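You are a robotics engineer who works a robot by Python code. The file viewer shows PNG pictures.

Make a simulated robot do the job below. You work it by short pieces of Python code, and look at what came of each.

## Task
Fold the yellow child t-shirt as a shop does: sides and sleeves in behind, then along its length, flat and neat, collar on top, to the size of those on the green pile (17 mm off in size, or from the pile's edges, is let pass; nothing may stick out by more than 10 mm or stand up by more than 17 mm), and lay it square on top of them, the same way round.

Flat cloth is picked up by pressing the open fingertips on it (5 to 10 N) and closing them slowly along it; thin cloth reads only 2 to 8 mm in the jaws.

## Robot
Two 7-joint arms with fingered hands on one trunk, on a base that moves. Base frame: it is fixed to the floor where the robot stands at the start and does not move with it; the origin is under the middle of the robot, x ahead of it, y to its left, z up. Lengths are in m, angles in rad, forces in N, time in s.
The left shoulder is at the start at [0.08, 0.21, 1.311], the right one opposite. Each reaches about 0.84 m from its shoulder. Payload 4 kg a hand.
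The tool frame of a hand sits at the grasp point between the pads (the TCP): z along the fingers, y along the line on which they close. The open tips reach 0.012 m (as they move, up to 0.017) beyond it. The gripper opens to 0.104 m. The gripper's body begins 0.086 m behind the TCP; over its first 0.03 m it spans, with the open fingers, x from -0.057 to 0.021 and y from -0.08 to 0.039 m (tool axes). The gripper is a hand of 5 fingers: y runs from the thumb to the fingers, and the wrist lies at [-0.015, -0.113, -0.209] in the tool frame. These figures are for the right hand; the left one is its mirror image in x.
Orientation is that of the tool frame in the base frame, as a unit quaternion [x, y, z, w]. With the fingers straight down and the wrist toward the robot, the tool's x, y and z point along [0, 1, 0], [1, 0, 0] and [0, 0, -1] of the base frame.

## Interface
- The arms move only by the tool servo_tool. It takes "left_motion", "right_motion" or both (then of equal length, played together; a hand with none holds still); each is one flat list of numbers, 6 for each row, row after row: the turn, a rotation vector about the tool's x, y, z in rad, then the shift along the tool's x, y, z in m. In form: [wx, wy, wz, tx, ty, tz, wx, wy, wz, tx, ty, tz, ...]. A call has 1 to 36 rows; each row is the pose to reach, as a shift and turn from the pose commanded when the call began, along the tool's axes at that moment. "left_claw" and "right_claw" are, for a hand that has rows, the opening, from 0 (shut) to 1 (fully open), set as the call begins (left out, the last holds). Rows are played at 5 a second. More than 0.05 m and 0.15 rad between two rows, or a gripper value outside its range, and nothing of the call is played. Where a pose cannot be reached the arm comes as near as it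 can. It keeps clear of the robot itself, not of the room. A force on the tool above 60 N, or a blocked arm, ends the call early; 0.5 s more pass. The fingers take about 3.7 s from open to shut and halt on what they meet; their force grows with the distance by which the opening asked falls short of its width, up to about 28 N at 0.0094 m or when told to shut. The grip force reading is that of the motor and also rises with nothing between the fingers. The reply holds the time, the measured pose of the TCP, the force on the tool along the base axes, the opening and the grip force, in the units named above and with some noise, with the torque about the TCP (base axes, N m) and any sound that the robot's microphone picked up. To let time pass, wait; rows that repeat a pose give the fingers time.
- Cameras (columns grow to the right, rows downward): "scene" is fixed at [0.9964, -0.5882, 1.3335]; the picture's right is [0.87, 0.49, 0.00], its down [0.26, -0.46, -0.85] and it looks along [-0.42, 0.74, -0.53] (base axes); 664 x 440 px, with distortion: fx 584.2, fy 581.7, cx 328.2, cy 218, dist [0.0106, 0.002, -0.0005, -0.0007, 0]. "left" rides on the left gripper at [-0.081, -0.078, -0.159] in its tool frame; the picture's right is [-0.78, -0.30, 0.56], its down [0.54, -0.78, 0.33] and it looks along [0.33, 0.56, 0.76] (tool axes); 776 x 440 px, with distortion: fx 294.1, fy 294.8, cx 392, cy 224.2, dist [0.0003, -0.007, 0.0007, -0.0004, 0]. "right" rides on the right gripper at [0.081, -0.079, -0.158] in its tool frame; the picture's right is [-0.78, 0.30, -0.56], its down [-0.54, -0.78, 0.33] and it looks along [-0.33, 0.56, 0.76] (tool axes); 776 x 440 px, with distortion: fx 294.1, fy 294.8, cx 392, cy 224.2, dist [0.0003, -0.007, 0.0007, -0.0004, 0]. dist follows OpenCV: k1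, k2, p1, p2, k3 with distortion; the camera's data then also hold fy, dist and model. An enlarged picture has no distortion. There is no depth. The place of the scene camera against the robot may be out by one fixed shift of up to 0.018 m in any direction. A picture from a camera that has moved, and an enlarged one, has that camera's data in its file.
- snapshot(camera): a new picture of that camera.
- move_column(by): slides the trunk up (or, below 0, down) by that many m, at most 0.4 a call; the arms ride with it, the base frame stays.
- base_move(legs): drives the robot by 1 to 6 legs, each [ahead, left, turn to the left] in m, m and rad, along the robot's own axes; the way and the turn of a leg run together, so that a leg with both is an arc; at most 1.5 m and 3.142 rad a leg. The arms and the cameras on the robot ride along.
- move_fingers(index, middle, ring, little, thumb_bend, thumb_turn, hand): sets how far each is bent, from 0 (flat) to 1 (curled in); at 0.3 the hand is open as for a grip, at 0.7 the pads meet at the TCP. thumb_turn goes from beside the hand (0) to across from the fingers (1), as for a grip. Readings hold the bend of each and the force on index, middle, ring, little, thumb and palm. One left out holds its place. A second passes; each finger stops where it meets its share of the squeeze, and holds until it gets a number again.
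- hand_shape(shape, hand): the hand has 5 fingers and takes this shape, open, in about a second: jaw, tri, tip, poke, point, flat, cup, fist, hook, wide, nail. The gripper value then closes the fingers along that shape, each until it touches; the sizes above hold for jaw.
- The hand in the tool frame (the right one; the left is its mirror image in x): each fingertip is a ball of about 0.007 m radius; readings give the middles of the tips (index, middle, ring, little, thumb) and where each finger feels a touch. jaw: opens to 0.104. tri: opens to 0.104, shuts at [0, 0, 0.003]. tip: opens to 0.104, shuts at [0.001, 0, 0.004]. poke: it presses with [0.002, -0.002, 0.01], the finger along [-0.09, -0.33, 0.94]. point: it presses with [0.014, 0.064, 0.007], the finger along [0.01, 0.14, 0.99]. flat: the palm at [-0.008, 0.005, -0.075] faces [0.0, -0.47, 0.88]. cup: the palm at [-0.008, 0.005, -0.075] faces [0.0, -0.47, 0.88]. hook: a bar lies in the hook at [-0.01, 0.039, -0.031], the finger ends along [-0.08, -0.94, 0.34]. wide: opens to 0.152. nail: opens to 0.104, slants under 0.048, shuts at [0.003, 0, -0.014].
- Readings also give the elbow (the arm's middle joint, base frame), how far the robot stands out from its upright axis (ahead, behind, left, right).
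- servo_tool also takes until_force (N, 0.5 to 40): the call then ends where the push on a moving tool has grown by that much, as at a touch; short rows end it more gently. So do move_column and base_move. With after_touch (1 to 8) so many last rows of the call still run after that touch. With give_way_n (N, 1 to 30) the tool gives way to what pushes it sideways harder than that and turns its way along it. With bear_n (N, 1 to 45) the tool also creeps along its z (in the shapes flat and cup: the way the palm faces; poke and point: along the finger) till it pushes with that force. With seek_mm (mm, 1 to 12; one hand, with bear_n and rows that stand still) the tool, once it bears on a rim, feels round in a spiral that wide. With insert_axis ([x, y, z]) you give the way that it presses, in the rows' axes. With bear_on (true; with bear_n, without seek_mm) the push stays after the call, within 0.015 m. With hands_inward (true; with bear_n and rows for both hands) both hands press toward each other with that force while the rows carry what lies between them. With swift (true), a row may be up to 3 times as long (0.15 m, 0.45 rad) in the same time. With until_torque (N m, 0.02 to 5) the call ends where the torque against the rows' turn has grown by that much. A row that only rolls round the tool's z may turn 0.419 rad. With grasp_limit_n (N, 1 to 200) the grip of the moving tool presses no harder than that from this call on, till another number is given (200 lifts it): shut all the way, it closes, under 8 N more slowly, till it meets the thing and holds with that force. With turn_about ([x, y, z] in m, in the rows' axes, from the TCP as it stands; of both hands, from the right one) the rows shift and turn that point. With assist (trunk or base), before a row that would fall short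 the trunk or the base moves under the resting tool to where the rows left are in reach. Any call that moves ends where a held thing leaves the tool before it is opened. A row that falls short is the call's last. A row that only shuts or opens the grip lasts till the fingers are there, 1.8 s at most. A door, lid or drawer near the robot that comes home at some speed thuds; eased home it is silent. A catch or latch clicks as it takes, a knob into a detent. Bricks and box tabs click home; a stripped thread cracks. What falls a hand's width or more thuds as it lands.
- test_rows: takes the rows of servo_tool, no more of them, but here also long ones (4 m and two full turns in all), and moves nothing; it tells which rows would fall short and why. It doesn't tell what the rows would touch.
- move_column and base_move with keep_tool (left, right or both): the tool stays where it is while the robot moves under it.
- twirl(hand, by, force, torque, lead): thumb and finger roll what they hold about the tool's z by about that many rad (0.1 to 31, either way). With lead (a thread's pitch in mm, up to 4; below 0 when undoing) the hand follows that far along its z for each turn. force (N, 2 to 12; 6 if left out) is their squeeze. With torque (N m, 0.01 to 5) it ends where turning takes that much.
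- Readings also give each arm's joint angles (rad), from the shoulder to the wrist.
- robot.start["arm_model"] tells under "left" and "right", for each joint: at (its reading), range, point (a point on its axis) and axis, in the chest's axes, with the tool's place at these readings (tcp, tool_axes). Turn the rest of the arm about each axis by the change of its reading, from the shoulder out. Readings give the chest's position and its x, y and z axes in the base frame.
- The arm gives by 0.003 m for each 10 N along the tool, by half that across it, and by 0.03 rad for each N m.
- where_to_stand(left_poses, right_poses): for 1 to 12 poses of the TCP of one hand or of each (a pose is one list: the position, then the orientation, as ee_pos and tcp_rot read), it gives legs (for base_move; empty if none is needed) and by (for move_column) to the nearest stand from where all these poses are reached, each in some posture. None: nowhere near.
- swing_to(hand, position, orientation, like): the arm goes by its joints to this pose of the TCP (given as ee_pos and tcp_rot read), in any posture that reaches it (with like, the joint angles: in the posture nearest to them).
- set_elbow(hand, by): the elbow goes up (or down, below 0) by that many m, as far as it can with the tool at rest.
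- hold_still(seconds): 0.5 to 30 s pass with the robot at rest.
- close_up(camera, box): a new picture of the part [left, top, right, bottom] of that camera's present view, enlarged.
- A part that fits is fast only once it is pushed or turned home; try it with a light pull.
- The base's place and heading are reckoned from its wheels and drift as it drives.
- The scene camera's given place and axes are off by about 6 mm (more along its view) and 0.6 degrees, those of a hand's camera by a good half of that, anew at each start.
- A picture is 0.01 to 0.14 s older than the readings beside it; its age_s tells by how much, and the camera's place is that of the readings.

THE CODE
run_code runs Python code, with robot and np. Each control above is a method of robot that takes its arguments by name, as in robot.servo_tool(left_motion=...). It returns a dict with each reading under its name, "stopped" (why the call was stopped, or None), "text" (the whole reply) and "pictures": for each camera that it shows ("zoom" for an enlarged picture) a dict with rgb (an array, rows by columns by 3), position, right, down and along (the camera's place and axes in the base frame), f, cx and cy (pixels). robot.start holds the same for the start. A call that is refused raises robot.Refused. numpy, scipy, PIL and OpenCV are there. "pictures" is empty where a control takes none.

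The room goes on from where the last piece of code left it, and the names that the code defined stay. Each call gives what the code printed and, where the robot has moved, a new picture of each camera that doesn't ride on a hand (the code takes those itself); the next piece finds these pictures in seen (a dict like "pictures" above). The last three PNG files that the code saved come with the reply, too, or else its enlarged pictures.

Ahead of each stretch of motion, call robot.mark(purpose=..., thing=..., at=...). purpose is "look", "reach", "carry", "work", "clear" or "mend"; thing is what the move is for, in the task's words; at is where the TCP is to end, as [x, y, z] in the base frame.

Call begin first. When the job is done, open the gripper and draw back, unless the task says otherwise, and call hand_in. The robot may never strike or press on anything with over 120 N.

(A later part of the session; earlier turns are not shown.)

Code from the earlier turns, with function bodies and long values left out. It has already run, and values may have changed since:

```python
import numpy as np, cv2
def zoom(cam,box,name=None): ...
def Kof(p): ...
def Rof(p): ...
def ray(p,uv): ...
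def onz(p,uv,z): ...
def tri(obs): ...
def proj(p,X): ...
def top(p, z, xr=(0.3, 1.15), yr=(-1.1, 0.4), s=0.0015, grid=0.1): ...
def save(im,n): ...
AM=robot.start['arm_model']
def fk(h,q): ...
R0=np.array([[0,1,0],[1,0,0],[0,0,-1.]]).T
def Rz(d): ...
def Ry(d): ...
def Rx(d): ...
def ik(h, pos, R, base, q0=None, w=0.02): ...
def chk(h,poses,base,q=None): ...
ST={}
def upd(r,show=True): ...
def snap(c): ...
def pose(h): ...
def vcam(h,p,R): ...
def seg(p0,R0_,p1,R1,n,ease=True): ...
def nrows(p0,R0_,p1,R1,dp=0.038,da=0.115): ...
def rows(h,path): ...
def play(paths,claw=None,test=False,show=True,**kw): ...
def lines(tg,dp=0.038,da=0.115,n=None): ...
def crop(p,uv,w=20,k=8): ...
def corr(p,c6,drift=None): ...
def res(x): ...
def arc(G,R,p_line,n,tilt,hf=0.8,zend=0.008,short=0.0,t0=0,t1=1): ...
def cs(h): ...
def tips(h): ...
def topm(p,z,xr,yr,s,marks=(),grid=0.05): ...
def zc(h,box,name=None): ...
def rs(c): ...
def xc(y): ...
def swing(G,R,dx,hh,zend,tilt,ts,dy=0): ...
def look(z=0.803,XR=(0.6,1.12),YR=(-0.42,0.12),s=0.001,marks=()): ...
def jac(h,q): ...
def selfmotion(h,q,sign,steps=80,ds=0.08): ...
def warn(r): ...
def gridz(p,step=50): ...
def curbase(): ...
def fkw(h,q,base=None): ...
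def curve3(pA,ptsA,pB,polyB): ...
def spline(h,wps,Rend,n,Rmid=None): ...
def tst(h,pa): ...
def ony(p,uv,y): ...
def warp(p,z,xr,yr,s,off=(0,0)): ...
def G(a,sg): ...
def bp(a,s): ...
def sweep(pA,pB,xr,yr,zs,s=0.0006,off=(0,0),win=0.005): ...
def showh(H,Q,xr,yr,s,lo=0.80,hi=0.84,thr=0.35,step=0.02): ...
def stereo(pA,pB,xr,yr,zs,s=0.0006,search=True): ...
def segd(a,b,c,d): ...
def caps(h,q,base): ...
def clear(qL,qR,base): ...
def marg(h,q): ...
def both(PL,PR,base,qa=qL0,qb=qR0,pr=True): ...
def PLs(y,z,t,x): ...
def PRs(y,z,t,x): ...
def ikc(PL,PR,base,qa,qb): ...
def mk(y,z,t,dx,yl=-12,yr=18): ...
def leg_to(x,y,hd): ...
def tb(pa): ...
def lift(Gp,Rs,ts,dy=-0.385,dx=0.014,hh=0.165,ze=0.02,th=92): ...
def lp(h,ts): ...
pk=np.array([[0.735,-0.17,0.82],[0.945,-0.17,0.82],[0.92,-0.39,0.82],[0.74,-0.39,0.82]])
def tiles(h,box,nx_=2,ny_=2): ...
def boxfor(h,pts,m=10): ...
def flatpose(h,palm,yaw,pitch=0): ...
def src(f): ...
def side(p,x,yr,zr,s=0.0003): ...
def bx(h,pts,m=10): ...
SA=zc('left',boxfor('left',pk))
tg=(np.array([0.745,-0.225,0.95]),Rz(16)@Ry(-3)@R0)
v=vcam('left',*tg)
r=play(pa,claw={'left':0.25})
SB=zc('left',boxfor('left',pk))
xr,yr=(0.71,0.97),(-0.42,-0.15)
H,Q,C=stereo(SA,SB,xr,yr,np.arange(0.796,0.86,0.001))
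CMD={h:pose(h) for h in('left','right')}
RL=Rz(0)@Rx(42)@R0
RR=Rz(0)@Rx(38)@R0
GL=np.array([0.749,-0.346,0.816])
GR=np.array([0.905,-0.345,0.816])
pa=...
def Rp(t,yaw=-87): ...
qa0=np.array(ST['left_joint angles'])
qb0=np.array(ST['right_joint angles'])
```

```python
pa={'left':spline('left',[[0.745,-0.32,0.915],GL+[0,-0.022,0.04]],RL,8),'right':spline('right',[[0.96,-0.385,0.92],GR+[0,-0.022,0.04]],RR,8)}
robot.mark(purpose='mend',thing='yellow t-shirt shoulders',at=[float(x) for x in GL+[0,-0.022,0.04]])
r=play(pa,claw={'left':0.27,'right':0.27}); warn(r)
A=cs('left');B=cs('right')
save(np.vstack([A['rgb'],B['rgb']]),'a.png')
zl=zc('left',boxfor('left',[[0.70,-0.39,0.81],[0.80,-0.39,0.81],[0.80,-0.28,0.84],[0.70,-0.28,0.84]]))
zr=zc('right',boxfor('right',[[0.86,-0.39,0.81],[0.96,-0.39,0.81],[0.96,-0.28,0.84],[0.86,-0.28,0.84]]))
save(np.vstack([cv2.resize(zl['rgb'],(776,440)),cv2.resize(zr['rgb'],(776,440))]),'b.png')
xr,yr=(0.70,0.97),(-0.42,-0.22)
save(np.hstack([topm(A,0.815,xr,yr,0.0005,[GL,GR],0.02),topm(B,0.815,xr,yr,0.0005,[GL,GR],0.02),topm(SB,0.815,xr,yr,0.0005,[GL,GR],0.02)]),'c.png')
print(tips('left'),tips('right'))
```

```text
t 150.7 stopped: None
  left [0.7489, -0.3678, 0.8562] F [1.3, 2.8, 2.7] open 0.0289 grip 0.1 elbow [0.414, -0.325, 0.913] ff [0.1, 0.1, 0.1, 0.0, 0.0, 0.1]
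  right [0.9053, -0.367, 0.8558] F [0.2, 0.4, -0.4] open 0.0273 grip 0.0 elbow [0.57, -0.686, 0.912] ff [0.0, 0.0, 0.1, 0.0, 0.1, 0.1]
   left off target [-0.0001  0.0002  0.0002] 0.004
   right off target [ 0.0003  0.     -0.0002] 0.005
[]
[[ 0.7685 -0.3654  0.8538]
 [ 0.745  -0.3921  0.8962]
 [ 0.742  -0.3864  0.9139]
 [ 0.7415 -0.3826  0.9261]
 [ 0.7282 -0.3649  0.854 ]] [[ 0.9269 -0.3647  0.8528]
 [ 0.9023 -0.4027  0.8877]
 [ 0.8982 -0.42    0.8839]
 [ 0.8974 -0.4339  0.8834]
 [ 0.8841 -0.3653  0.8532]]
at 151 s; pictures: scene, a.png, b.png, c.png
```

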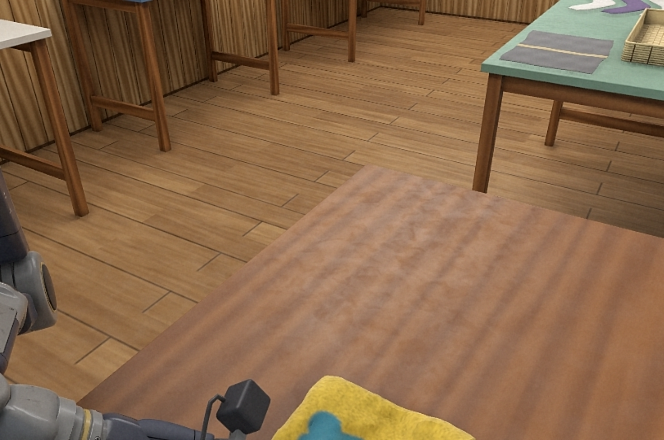

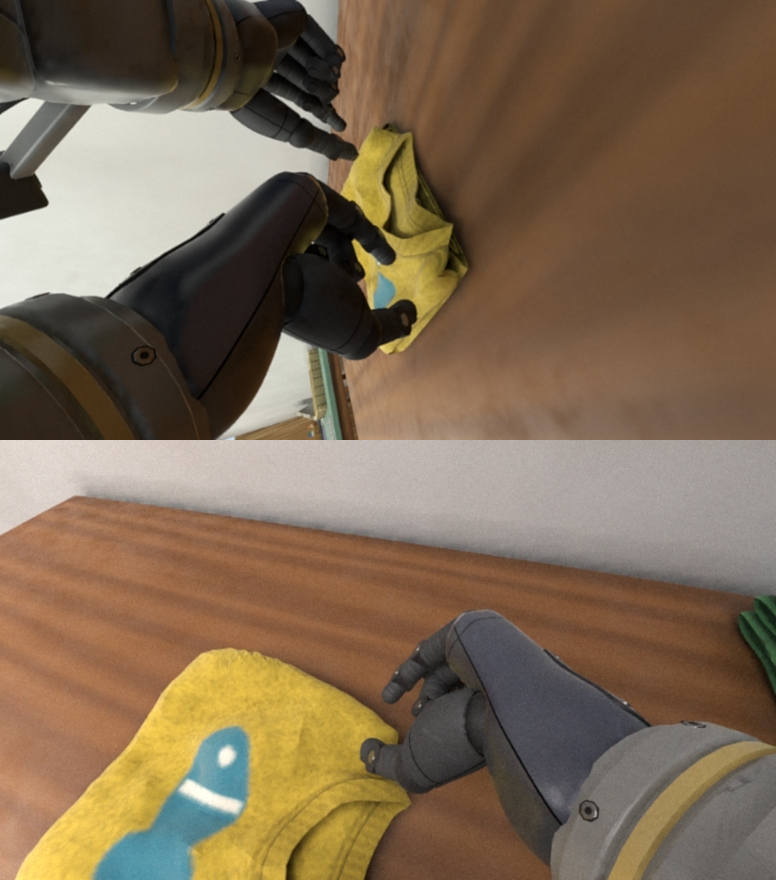

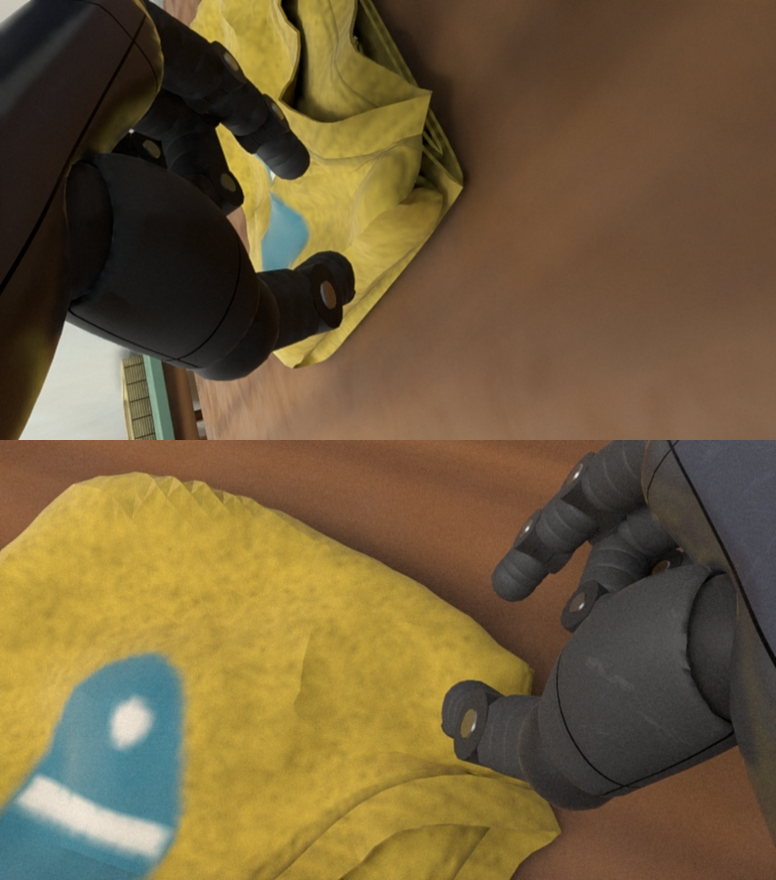

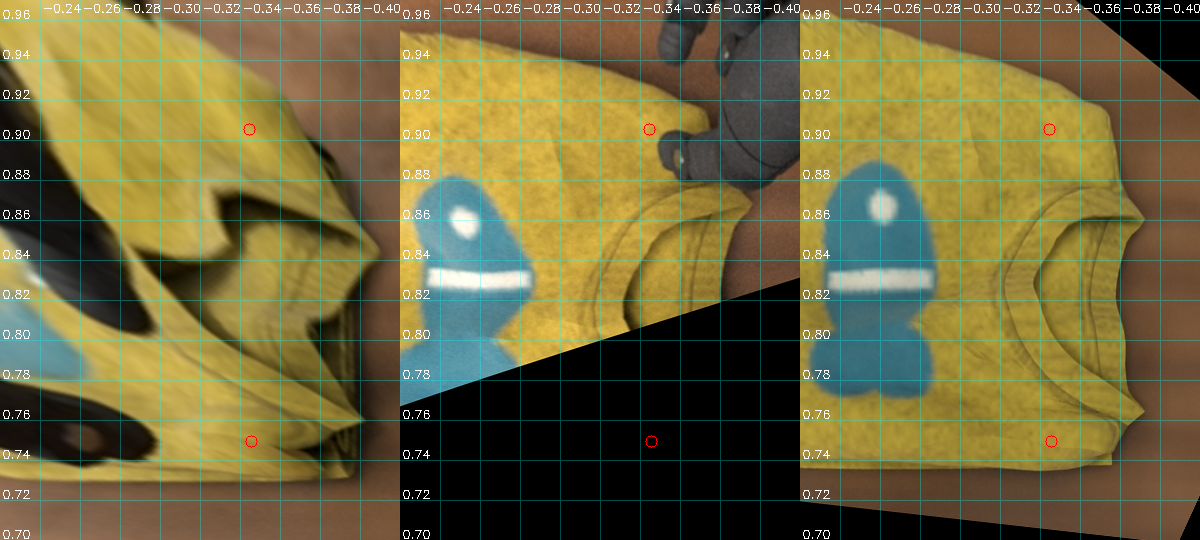

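```python
def upright(p):
    # rotate picture so that base z is up
    u=np.array([np.dot(p['right'],[0,0,1]),np.dot(p['down'],[0,0,1])]); a=np.degrees(np.arctan2(u[0],-u[1]))
    from PIL import Image
    return np.array(Image.fromarray(np.ascontiguousarray(p['rgb'])).rotate(a,expand=True,resample=Image.BICUBIC))
z1=zc('left',[330,110,530,224]); z2=zc('left',[340,200,540,314])
save(np.hstack([upright(z2),upright(z1)[:upright(z2).shape[0]]]) if upright(z1).shape[0]>=upright(z2).shape[0] else upright(z1),'a.png')
def front(p,y,xr,zr,s=0.0003):
    xs=np.arange(xr[0],xr[1],s); zs=np.arange(zr[1],zr[0],-s)
    X,Z=np.meshgrid(xs,zs); pts=np.stack([X,np.full_like(X,y),Z],-1)
    uv=proj(p,pts).reshape(len(zs),len(xs),2).astype(np.float32)
    im=cv2.remap(np.ascontiguousarray(p['rgb']),uv[...,0],uv[...,1],cv2.INTER_CUBIC); ov=im.copy()
    for z in np.arange(0.80,zr[1],0.01):
        r=int(round((zr[1]-z)/s)); cv2.line(ov,(0,r),(im.shape[1],r),(0,255,255),1); cv2.putText(im,f'{z:.2f}',(2,r-2),0,0.4,(255,255,255),1)
    for x in np.arange(np.ceil(xr[0]/0.02)*0.02,xr[1],0.02):
        c=int(round((x-xr[0])/s)); cv2.line(ov,(c,0),(c,im.shape[0]),(0,255,255),1); cv2.putText(im,f'{x:.2f}',(c+2,12),0,0.4,(255,255,255),1)
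    return cv2.addWeighted(im,0.75,ov,0.25,0)
z3=zc('left',[280,110,590,290])
save(front(z3,-0.368,(0.71,0.96),(0.785,0.87),0.00022),'b.png')
```

```text
at 151 s; pictures: a.png, b.png
```

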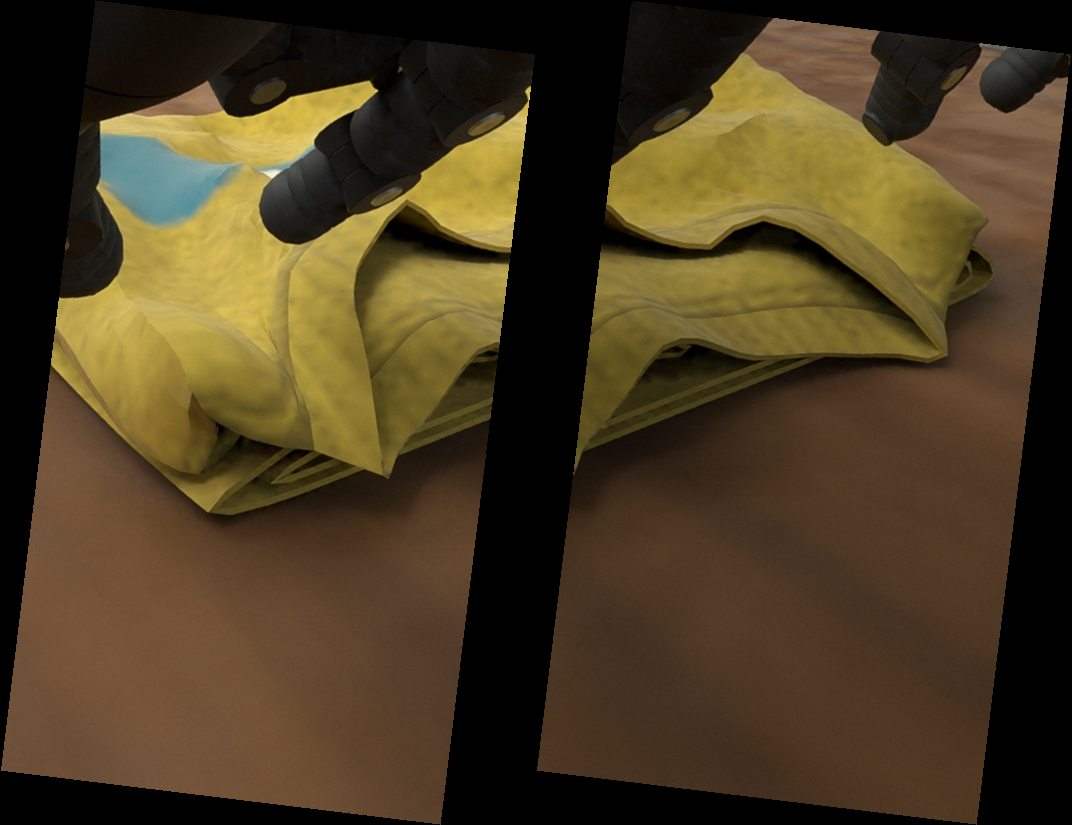

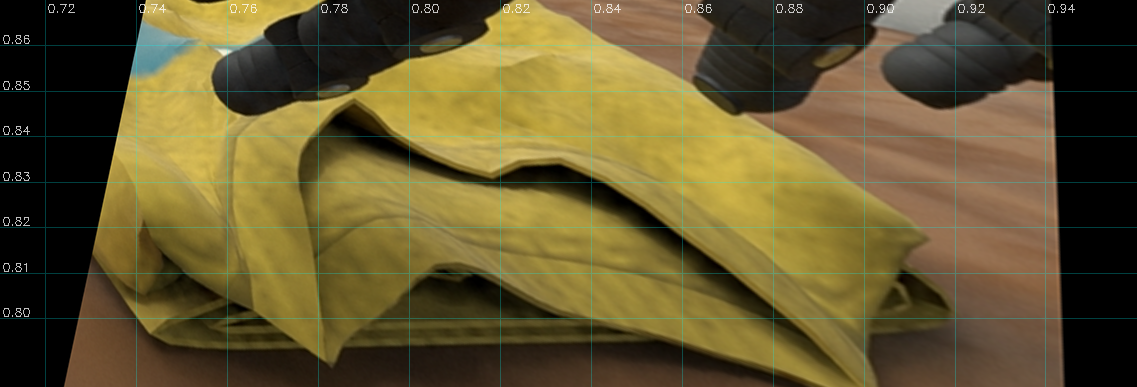

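```python
GL=np.array([0.7475,-0.345,0.8175]); GR=np.array([0.911,-0.344,0.8178])
pa=lines({'left':(GL,RL),'right':(GR,RR)},n=4)
robot.mark(purpose='mend',thing='yellow t-shirt shoulders',at=[float(x) for x in GL])
r=play(pa); warn(r)
print(tips('left')[[0,4]],tips('right')[[0,4]])
A=cs('left');B=cs('right')
z1=zc('left',[300,170,520,295]); z2=zc('right',[290,220,490,334])
save(upright(z1),'a.png'); save(z2['rgb'],'b.png')
```

```text
t 152.7 stopped: None
  left [0.7476, -0.3454, 0.8179] F [1.0, 1.4, 5.3] open 0.0281 grip 0.0 elbow [0.39, -0.313, 0.911] ff [0.0, 0.1, 0.0, 0.0, 0.1, 0.0]
  right [0.9111, -0.3434, 0.8186] F [-1.5, 0.3, 2.2] open 0.0277 grip 0.1 elbow [0.588, -0.691, 0.911] ff [0.0, 0.1, 0.0, 0.0, 0.1, 0.0]
   left off target [ 0.0001 -0.0004  0.0004] 0.004
   right off target [0.0001 0.0006 0.0008] 0.004
[]
[[ 0.7683 -0.3431  0.8152]
 [ 0.7259 -0.3437  0.8165]] [[ 0.9327 -0.341   0.8156]
 [ 0.8899 -0.3418  0.816 ]]
at 153 s; pictures: scene, a.png, b.png
```

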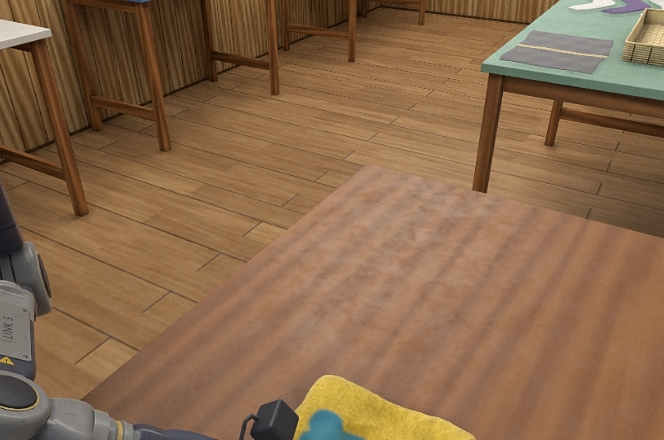

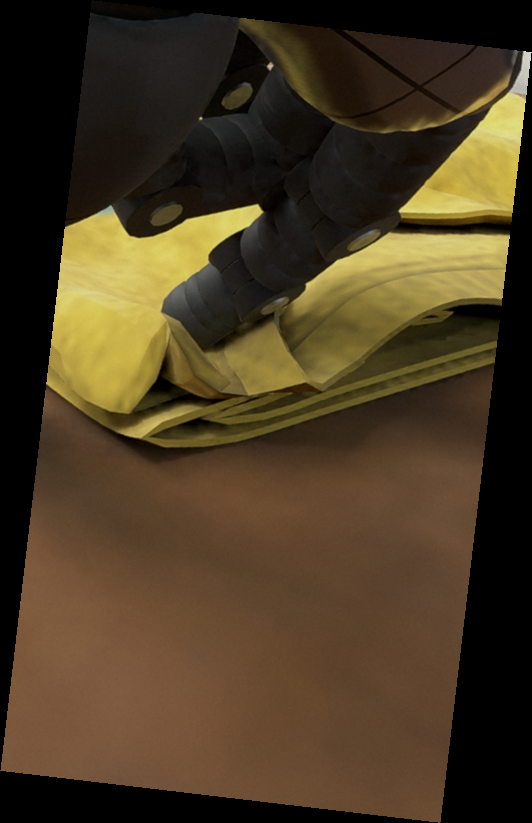

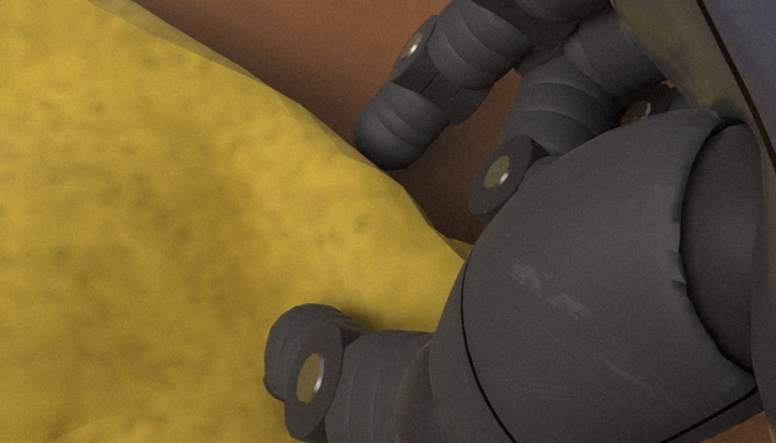

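```python
def closepath(h,d,n=8,m=5):
    p,R=CMD[h]; return [(p+np.array(d)*min(1,(i+1)/m),R) for i in range(n)]
pa={'left':closepath('left',[0.004,0,-0.0008]),'right':closepath('right',[-0.005,0,-0.001])}
robot.mark(purpose='mend',thing='yellow t-shirt shoulders',at=[float(x) for x in pa['left'][-1][0]])
r=play(pa,claw={'left':0.008,'right':0.008},grasp_limit_n=8.5); warn(r)
z1=zc('left',[300,190,520,315]); z2=zc('right',[290,220,490,334])
save(upright(z1),'a.png'); save(z2['rgb'],'b.png')
```

```text
t 155.2 stopped: None
  left [0.7529, -0.3452, 0.8187] F [0.3, 1.4, 5.5] open 0.0 grip 7.9 elbow [0.394, -0.315, 0.911] ff [0.0, 0.0, 0.0, 0.0, 0.1, 0.1]
  right [0.9068, -0.3438, 0.8178] F [0.8, 1.3, 4.1] open 0.0 grip 8.7 elbow [0.581, -0.69, 0.911] ff [0.0, 0.0, 0.0, 0.0, 0.0, 0.1]
   left off target [0.0013 0.0002 0.0016] 0.002
   right off target [ 0.0007 -0.0004  0.0002] 0.0
[]
at 157 s; pictures: scene, a.png, b.png
```

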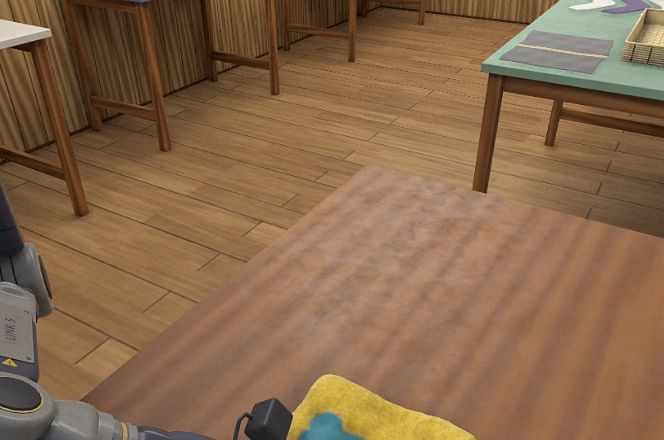

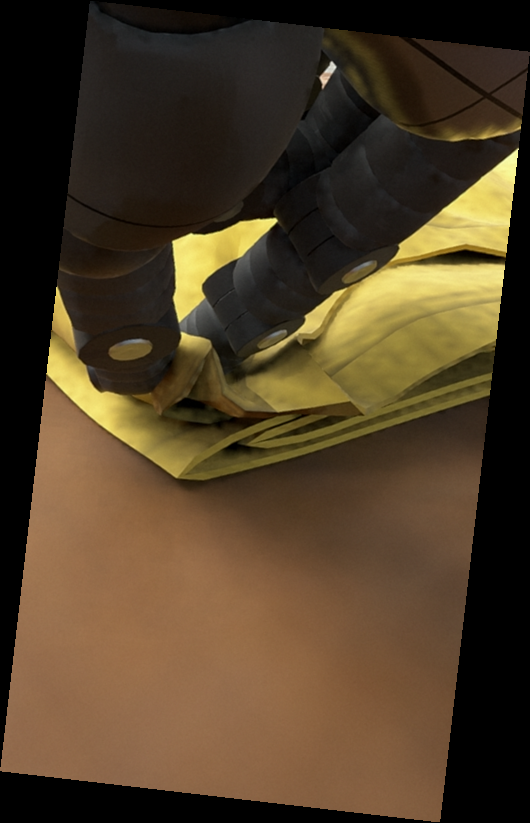

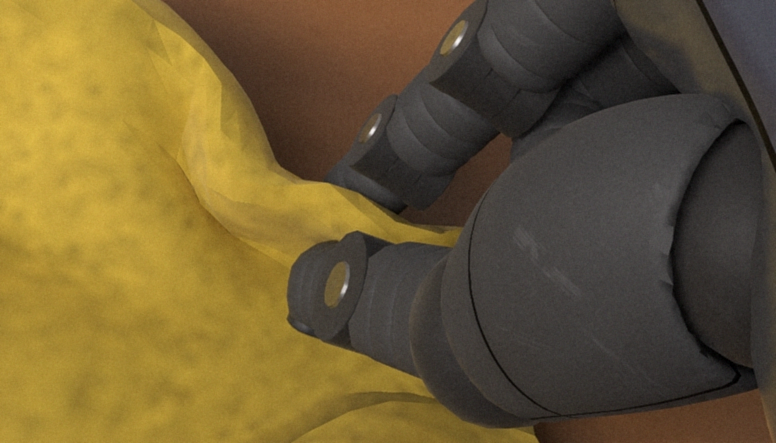

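```python
G0={h:CMD[h] for h in CMD}
def arc(h,ts): return lift(G0[h][0],G0[h][1],ts,dy=0.372,dx=0.0,hh=0.152,ze=0.006,th=-88 if h=='left' else -84)
ts=np.linspace(0,0.5,11)[1:]
pa={h:arc(h,ts) for h in G0}
print(tb(pa))
ts=np.linspace(0,0.2,5)[1:]
pa={h:arc(h,ts) for h in G0}
robot.mark(purpose='mend',thing='yellow t-shirt: open the length fold',at=[float(x) for x in arc('left',[1])[0][0]])
r=play(pa); warn(r)
A=cs('left');B=cs('right')
save(np.vstack([A['rgb'],B['rgb']]),'a.png')
z1=zc('left',[280,90,680,320]); save(upright(z1),'b.png')
```

```text
every row is in reach
left fingertips at the last pose, as now bent (base frame): [[0.76, -0.16, 0.966], [0.751, -0.148, 1.03], [0.749, -0.132, 1.035], [0.747, -0.119, 1.04], [0.745, -0.159, 0.967]]
right fingertips at the last pose, as now bent (base frame): [[0.91, -0.156, 0.967], [0.903, -0.163, 1.032], [0.9, -0.178, 1.039], [0.9, -0.19, 1.044], [0.894, -0.158, 0.968]]
t 158.7 stopped: None
  left [0.7523, -0.2842, 0.8959] F [-0.3, 1.6, -0.7] open 0.0 grip 8.3 elbow [0.401, -0.318, 0.912] ff [0.1, 0.0, 0.0, 0.0, 0.1, 0.0]
  right [0.9061, -0.283, 0.8961] F [-0.4, 1.2, -0.2] open 0.0 grip 8.8 elbow [0.761, -0.647, 0.963] ff [0.0, 0.1, 0.1, 0.0, 0.1, 0.0]
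   left off target [-0.0006  0.0002 -0.0017] 0.007
   right off target [-0.0007  0.     -0.0006] 0.003
[]
at 159 s; pictures: scene, a.png, b.png
```

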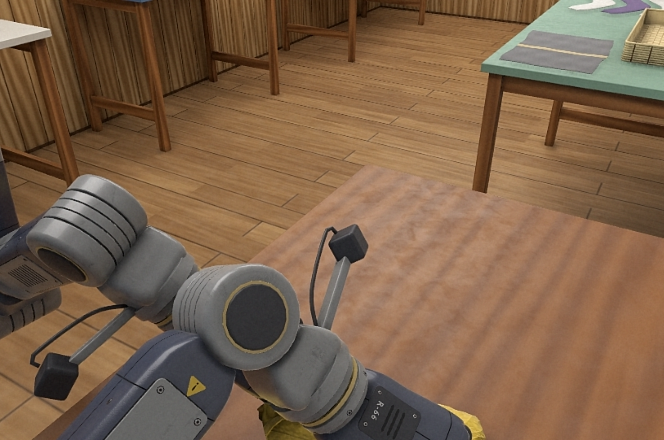

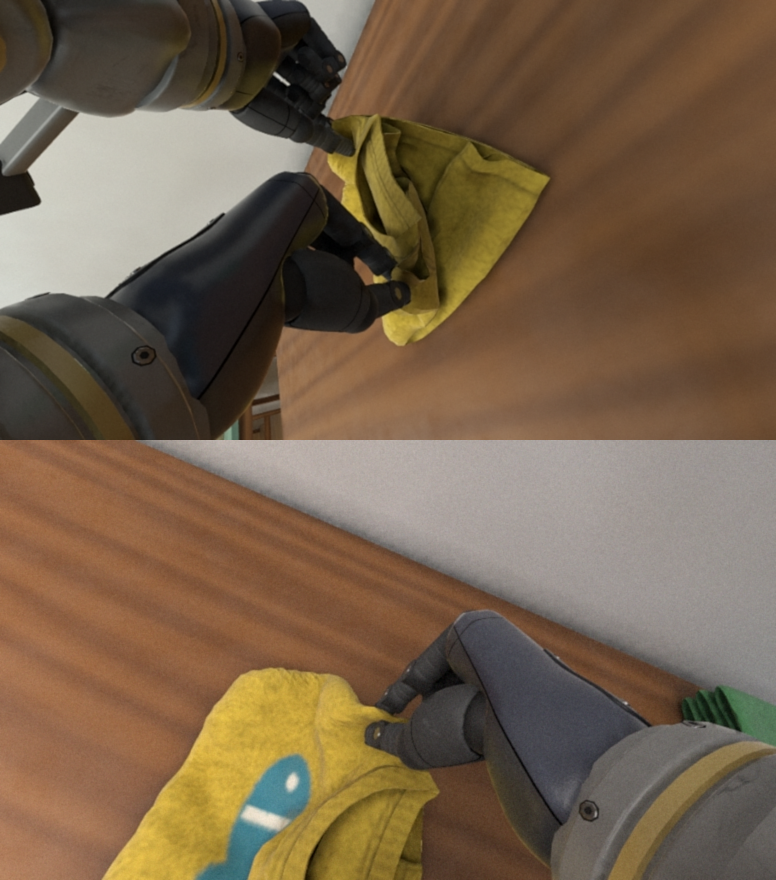

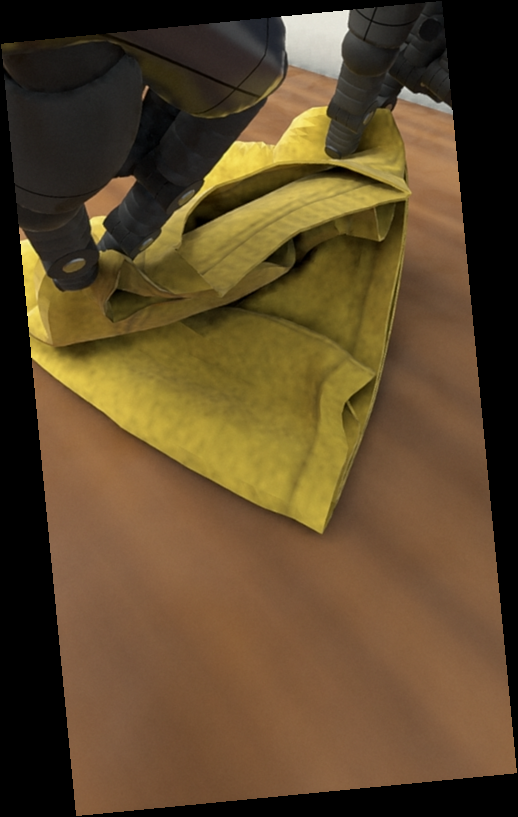

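```python
z1=zc('left',[310,90,470,180]); save(upright(z1),'a.png')
print(proj(A,np.array([[0.918,-0.366,0.804],[0.74,-0.376,0.804],[0.906,-0.283,0.896],[0.906,-0.30,0.88]])))
print(onz(A,(549,178),0.804))
z2=zc('right',[330,230,530,440]); save(z2['rgb'],'b.png')
```

```text
[[455.9812  81.1487]
 [587.8469 214.6077]
 [338.8675 134.357 ]
 [361.3341 123.9368]]
[ 0.7758 -0.3727  0.804 ]
at 159 s; pictures: a.png, b.png
```

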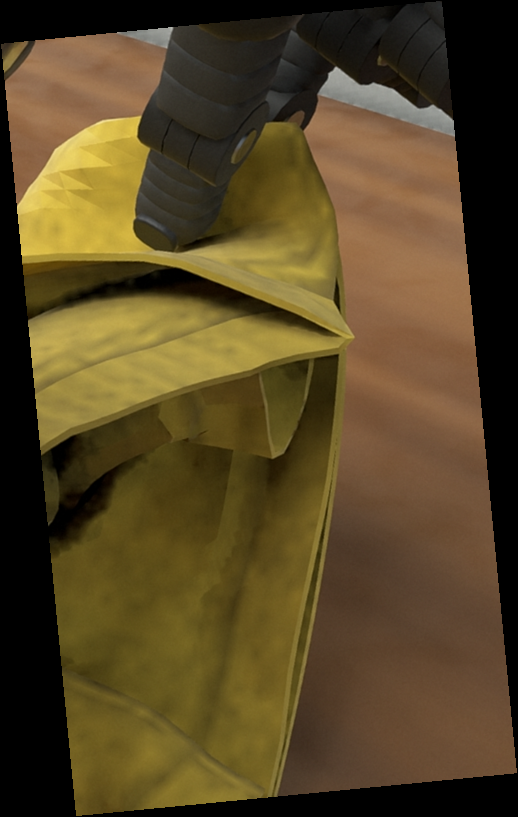

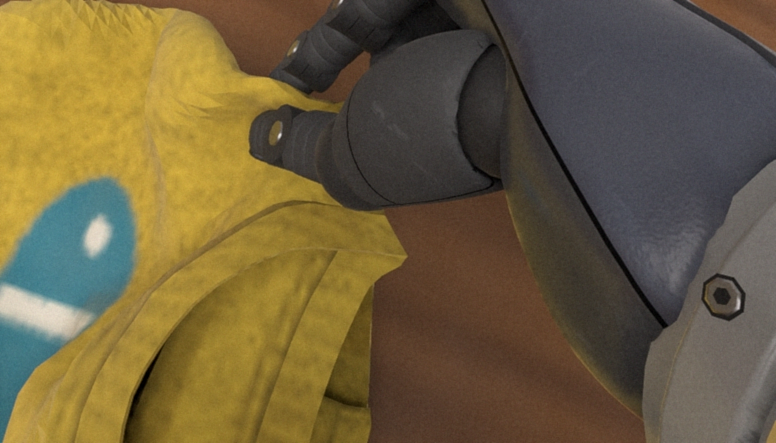

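```python
pa={h:arc(h,[0.15,0.10,0.05,0.012]) for h in G0}
pa['right'][-1]=(G0['right'][0]+[0.004,0,0.002],G0['right'][1])
pa['left'][-1]=(G0['left'][0]+[0.0,0.002,0.008],G0['left'][1])
robot.mark(purpose='mend',thing='yellow t-shirt far hem corner',at=[float(x) for x in pa['right'][-1][0]])
r=play(pa); warn(r)
p,R=CMD['right']
pa={'right':[(p+np.array([0.001*i,0,0.0012*i]),R) for i in range(1,6)]}
r=play(pa,claw={'right':0.27}); warn(r)
A=cs('left');B=cs('right')
save(np.vstack([A['rgb'],B['rgb']]),'a.png')
z1=zc('left',[290,110,590,290]); save(front(z1,-0.368,(0.71,0.96),(0.785,0.87),0.00022),'b.png')
z2=zc('right',[250,200,510,348]); save(z2['rgb'],'c.png')
```

```text
t 160.7 stopped: None
  left [0.753, -0.3433, 0.8263] F [1.3, 3.1, 1.9] open 0.0 grip 8.3 elbow [0.395, -0.314, 0.912] ff [0.0, 0.0, 0.1, 0.1, 0.0, 0.0]
  right [0.9105, -0.343, 0.8199] F [-1.3, 0.1, 4.9] open 0.0 grip 8.7 elbow [0.588, -0.692, 0.912] ff [0.0, 0.0, 0.0, 0.0, 0.0, 0.1]
   left off target [ 0.0001 -0.0001 -0.0004] 0.006
   right off target [-0.0003  0.0008  0.0001] 0.0
[]
t 162.6 stopped: None
  left [0.7529, -0.3438, 0.8263] F [0.6, 3.1, 1.8] open 0.0 grip 8.3 elbow [0.395, -0.314, 0.912] ff [0.1, 0.0, 0.0, 0.0, 0.0, 0.1]
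  right [0.9162, -0.3435, 0.8257] F [-1.6, -0.2, 0.3] open 0.0293 grip 0.0 elbow [0.599, -0.696, 0.912] ff [0.0, 0.0, 0.0, 0.1, 0.1, 0.0]
   right off target [ 0.0007 -0.0005 -0.0002] 0.004
[]
at 166 s; pictures: scene, a.png, b.png, c.png
```

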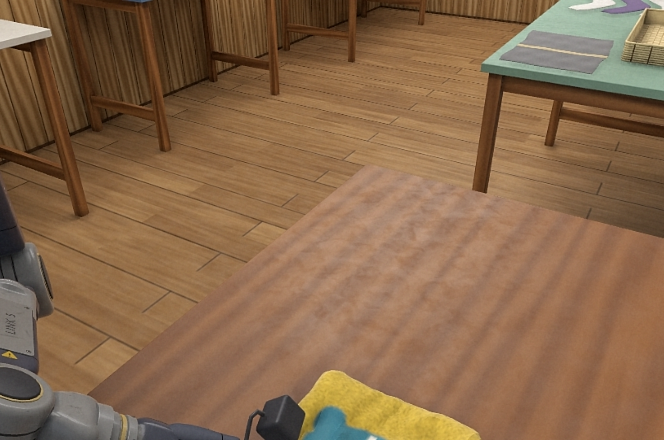

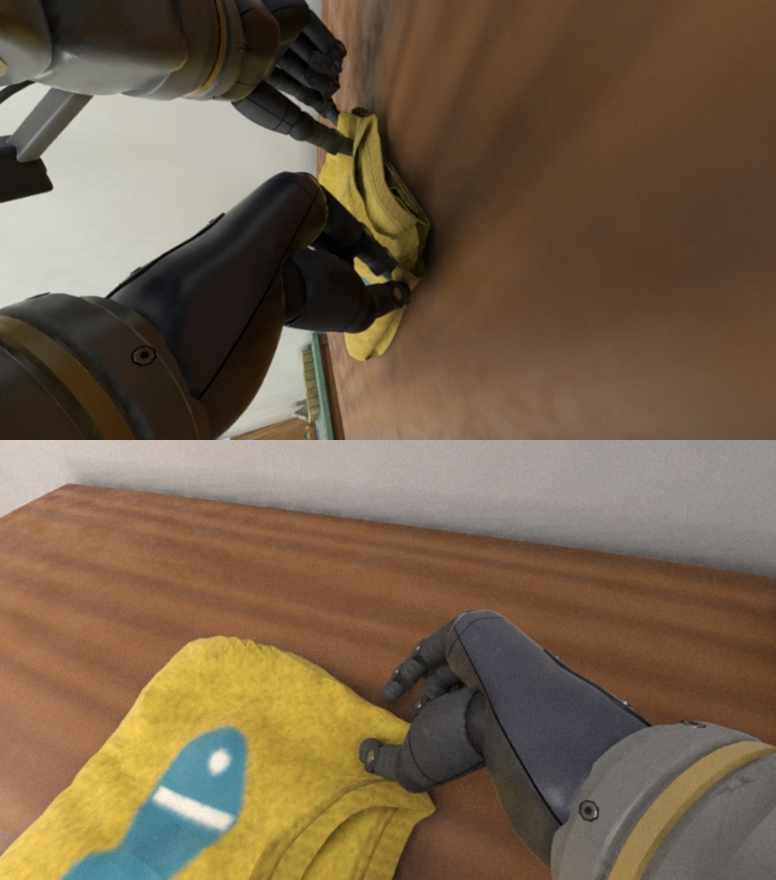

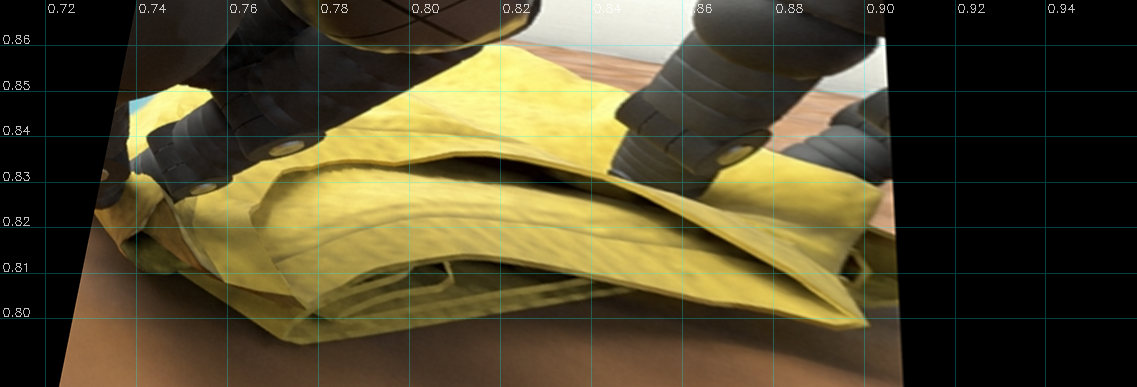

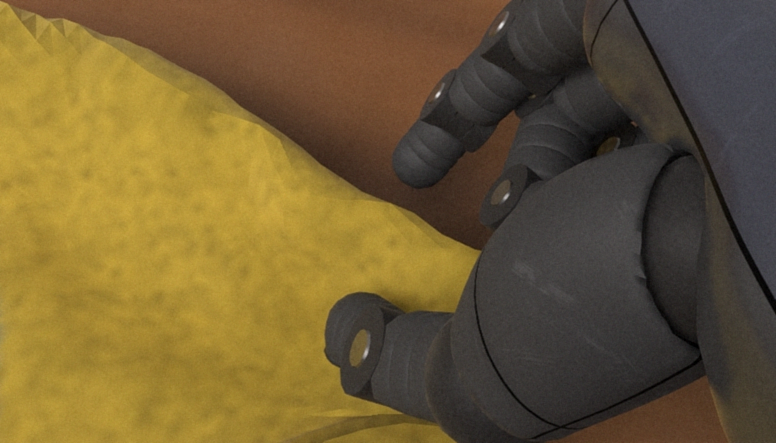

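```python
z1=zc('left',[300,85,430,160]); im=z1['rgb'].copy()
for P_,c in ((tips('right')[0],(255,0,0)),(tips('right')[4],(255,0,0)),([0.915,-0.36,0.802],(0,255,255)),([0.915,-0.36,0.812],(0,255,255)),([0.915,-0.36,0.822],(0,255,255)),([0.915,-0.36,0.832],(0,255,255))):
    u=proj(z1,np.array([P_]))[0]; cv2.circle(im,(int(u[0]),int(u[1])),4,c,-1)
z1b=dict(z1); z1b['rgb']=im
save(upright(z1b),'a.png')
B=cs('right'); save(topm(B,0.822,(0.85,0.97),(-0.40,-0.24),0.0003,[tips('right')[0],tips('right')[4]],0.02),'b.png')
```

```text
at 171 s; pictures: a.png, b.png
```

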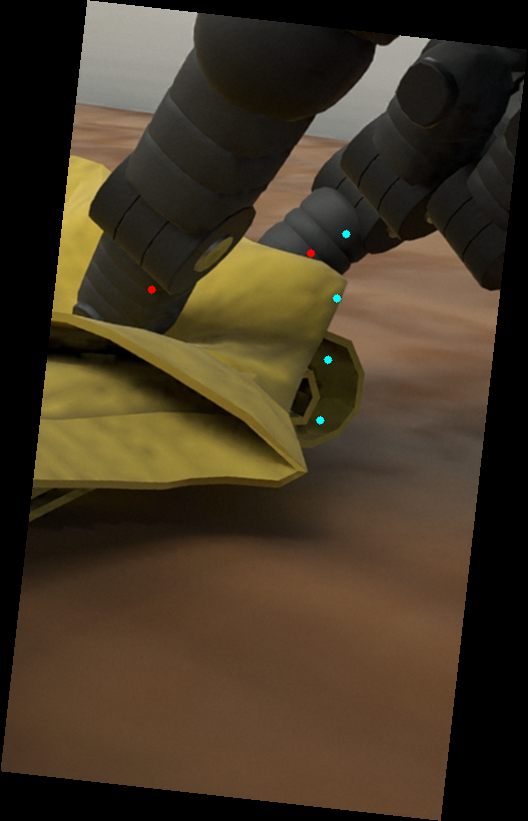

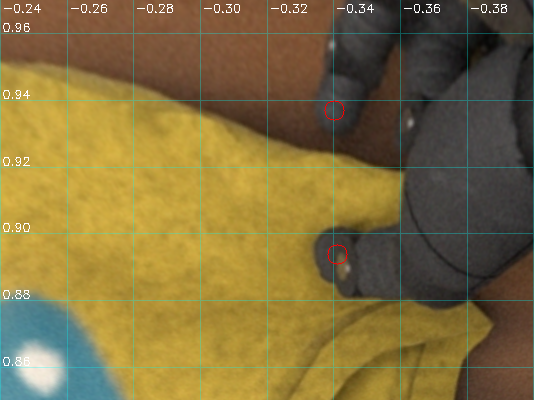

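```python
pa={'right':closepath('right',[-0.009,0,-0.0008])}
robot.mark(purpose='mend',thing='yellow t-shirt far shoulder',at=[float(x) for x in pa['right'][-1][0]])
r=play(pa,claw={'right':0.008},grasp_limit_n=8.5); warn(r)
G0['right']=(CMD['right'][0]-np.array([0,0,0.004]),G0['right'][1])
pa={h:arc(h,[0.06,0.11,0.16]) for h in G0}
robot.mark(purpose='mend',thing='yellow t-shirt: open the length fold',at=[float(x) for x in arc('left',[1])[0][0]])
r=play(pa); warn(r)
A=cs('left');B=cs('right')
save(np.vstack([A['rgb'],B['rgb']]),'a.png')
z1=zc('left',[280,70,680,300]); save(upright(z1),'b.png')
```

```text
t 173.6 stopped: None
  left [0.7529, -0.3437, 0.8263] F [0.6, 3.1, 1.9] open 0.0 grip 8.4 elbow [0.395, -0.314, 0.912] ff [0.1, 0.0, 0.0, 0.1, 0.1, 0.1]
  right [0.9073, -0.3435, 0.8253] F [0.4, -0.3, 2.1] open 0.0 grip 8.6 elbow [0.585, -0.691, 0.912] ff [0.0, 0.1, 0.0, 0.1, 0.1, 0.1]
   right off target [0.0001 0.     0.0004] 0.0
[]
t 174.9 stopped: None
  left [0.7533, -0.298, 0.8835] F [0.4, 1.2, 0.0] open 0.0 grip 8.6 elbow [0.396, -0.3161, 0.911] ff [0.0, 0.1, 0.0, 0.1, 0.0, 0.0]
  right [0.9065, -0.2963, 0.8848] F [-0.5, -1.6, -1.5] open 0.0 grip 8.2 elbow [0.745, -0.672, 0.95] ff [0.0, 0.0, 0.0, 0.1, 0.0, 0.0]
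   left off target [0.0004 0.0005 0.0007] 0.005
   right off target [-0.0008  0.0005 -0.0006] 0.004
[]
at 175 s; pictures: scene, a.png, b.png
```

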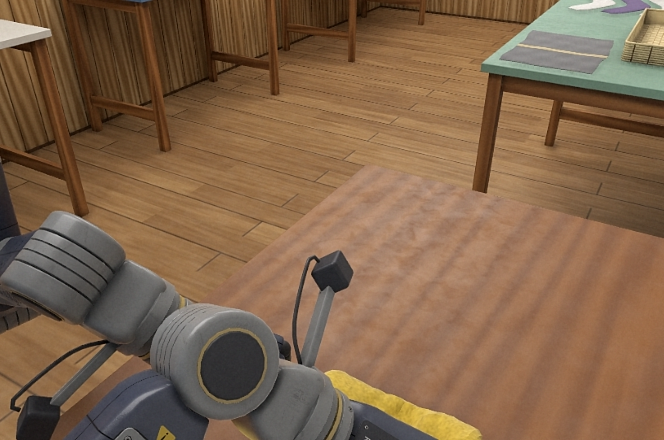

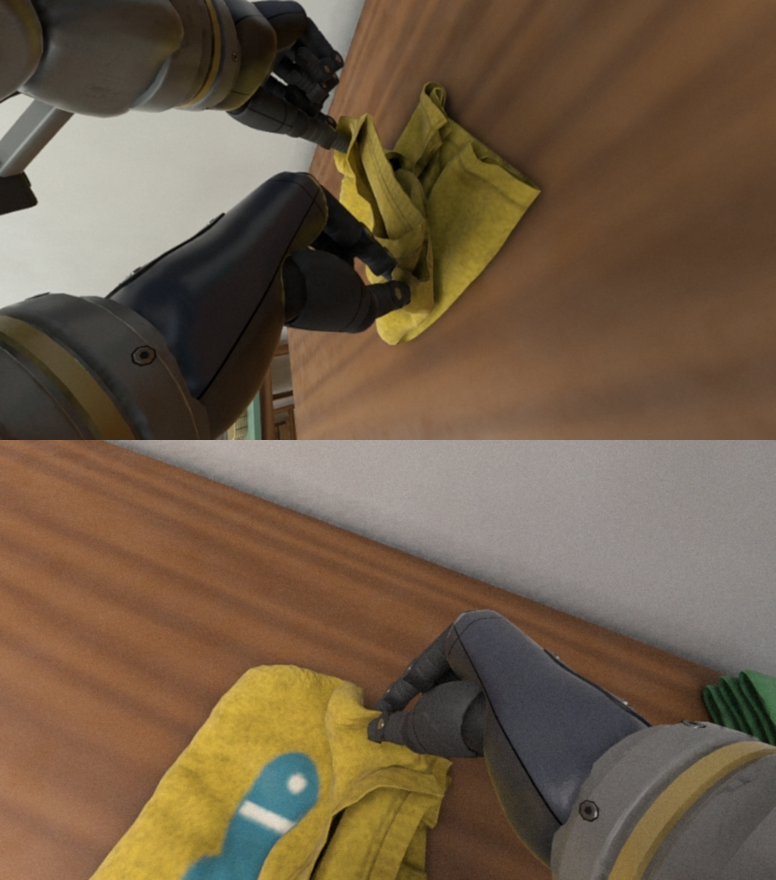

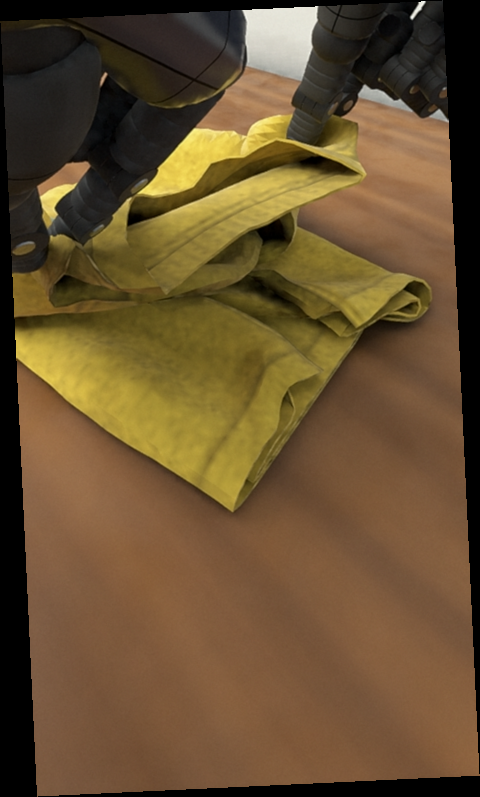

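```python
pa={h:arc(h,np.linspace(0.16,0.5,7)[1:]) for h in G0}
r=play(pa); warn(r)
A=cs('left');B=cs('right')
save(np.vstack([A['rgb'],B['rgb']]),'a.png')
z1=zc('left',[300,60,776,330]); save(upright(z1),'b.png')
print(curbase(),leg_to(0.41,-0.19,30))
```

```text
t 177.8 stopped: None
  left [0.7522, -0.1598, 0.9725] F [-1.0, -1.4, 1.1] open 0.0 grip 9.0 elbow [0.523, -0.29, 0.946] ff [0.1, 0.1, 0.0, 0.0, 0.0, 0.1]
  right [0.9066, -0.157, 0.9768] F [1.5, -0.2, 0.3] open 0.0 grip 8.0 elbow [0.778, -0.453, 1.123] ff [0.0, 0.0, 0.0, 0.0, 0.0, 0.0]
   left off target [-0.0007 -0.0006 -0.0012] 0.005
   right off target [-0.0007  0.0005  0.0005] 0.004
[]
(0.42050000000000004, -0.5326, np.float64(30.194875803394385), 1.2112) [0.161682973807527, 0.30447137886797554, -0.0034012244017012083]
at 178 s; pictures: scene, a.png, b.png
```

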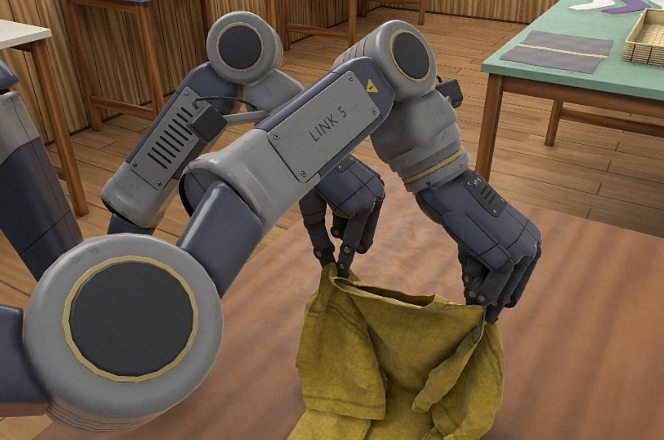

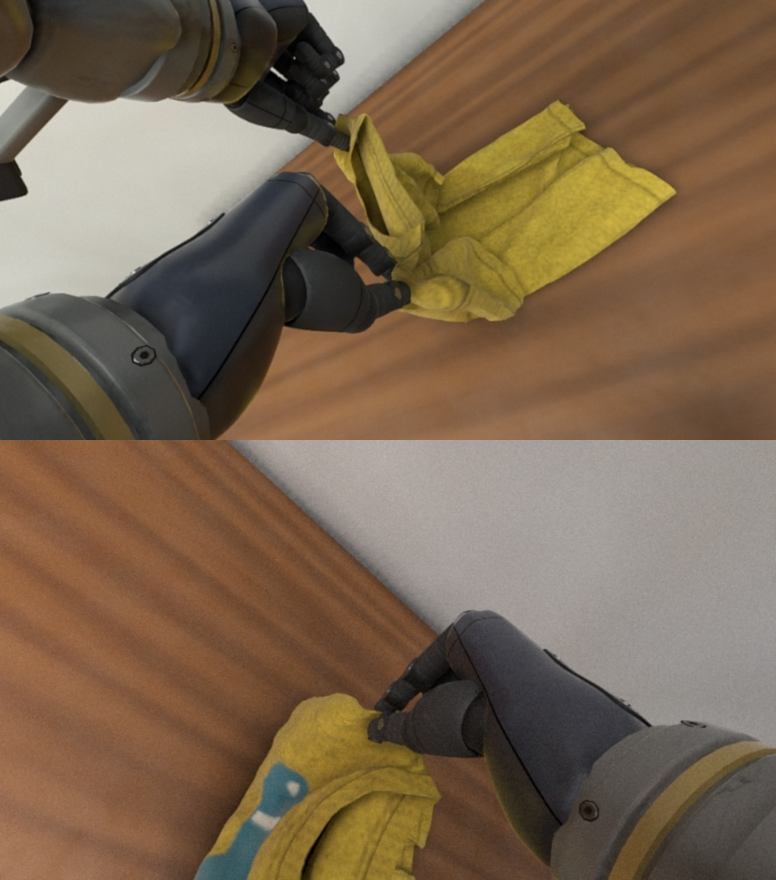

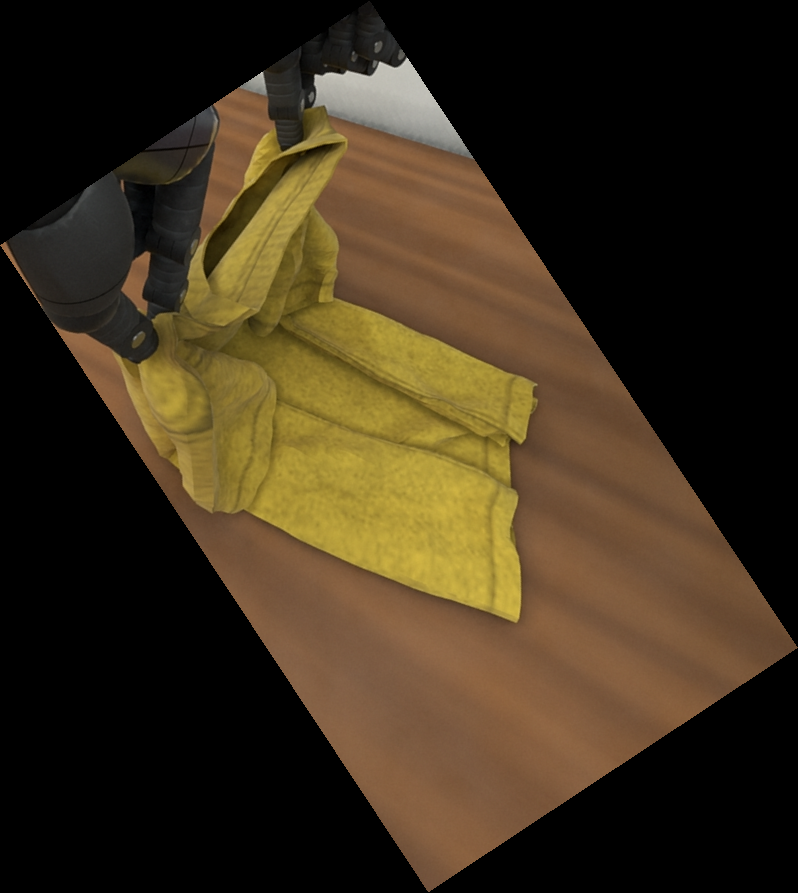

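```python
r=upd(robot.base_move(legs=[leg_to(0.41,-0.19,30)],keep_tool='both')); warn(r)
CMD={h:pose(h) for h in('left','right')}
print(curbase(),ST['left_joint angles'],ST['right_joint angles'])
pa={h:arc(h,np.linspace(0.5,1,11)[1:]) for h in G0}
print(tb(pa))
zoom('scene',[200,200,600,440],'a.png')
```

```text
t 185.8 stopped: None
  left [0.7505, -0.1654, 0.9725] F [-0.2, 0.2, 1.6] open 0.0 grip 8.4 elbow [0.48, -0.046, 0.942] ff [0.0, 0.0, 0.1, 0.1, 0.1, 0.0]
  right [0.905, -0.1638, 0.9768] F [0.2, 1.8, 0.0] open 0.0 grip 8.4 elbow [0.814, -0.43, 1.05] ff [0.1, 0.1, 0.0, 0.1, 0.0, 0.0]
[]
(0.40440000000000004, -0.1936, np.float64(29.965692685342056), 1.2113) [-1.108, 0.525, 0.012, 1.899, -0.33, -1.827, 0.4] [0.826, 1.019, -1.319, 2.065, 0.44, -1.993, 1.26]
every row is in reach
left fingertips at the last pose, as now bent (base frame): [[0.759, 0.023, 0.822], [0.75, 0.076, 0.859], [0.748, 0.092, 0.852], [0.746, 0.103, 0.847], [0.744, 0.024, 0.822]]
right fingertips at the last pose, as now bent (base frame): [[0.916, 0.026, 0.823], [0.905, 0.065, 0.874], [0.902, 0.058, 0.891], [0.901, 0.053, 0.903], [0.9, 0.024, 0.825]]
at 186 s; pictures: scene, a.png
```

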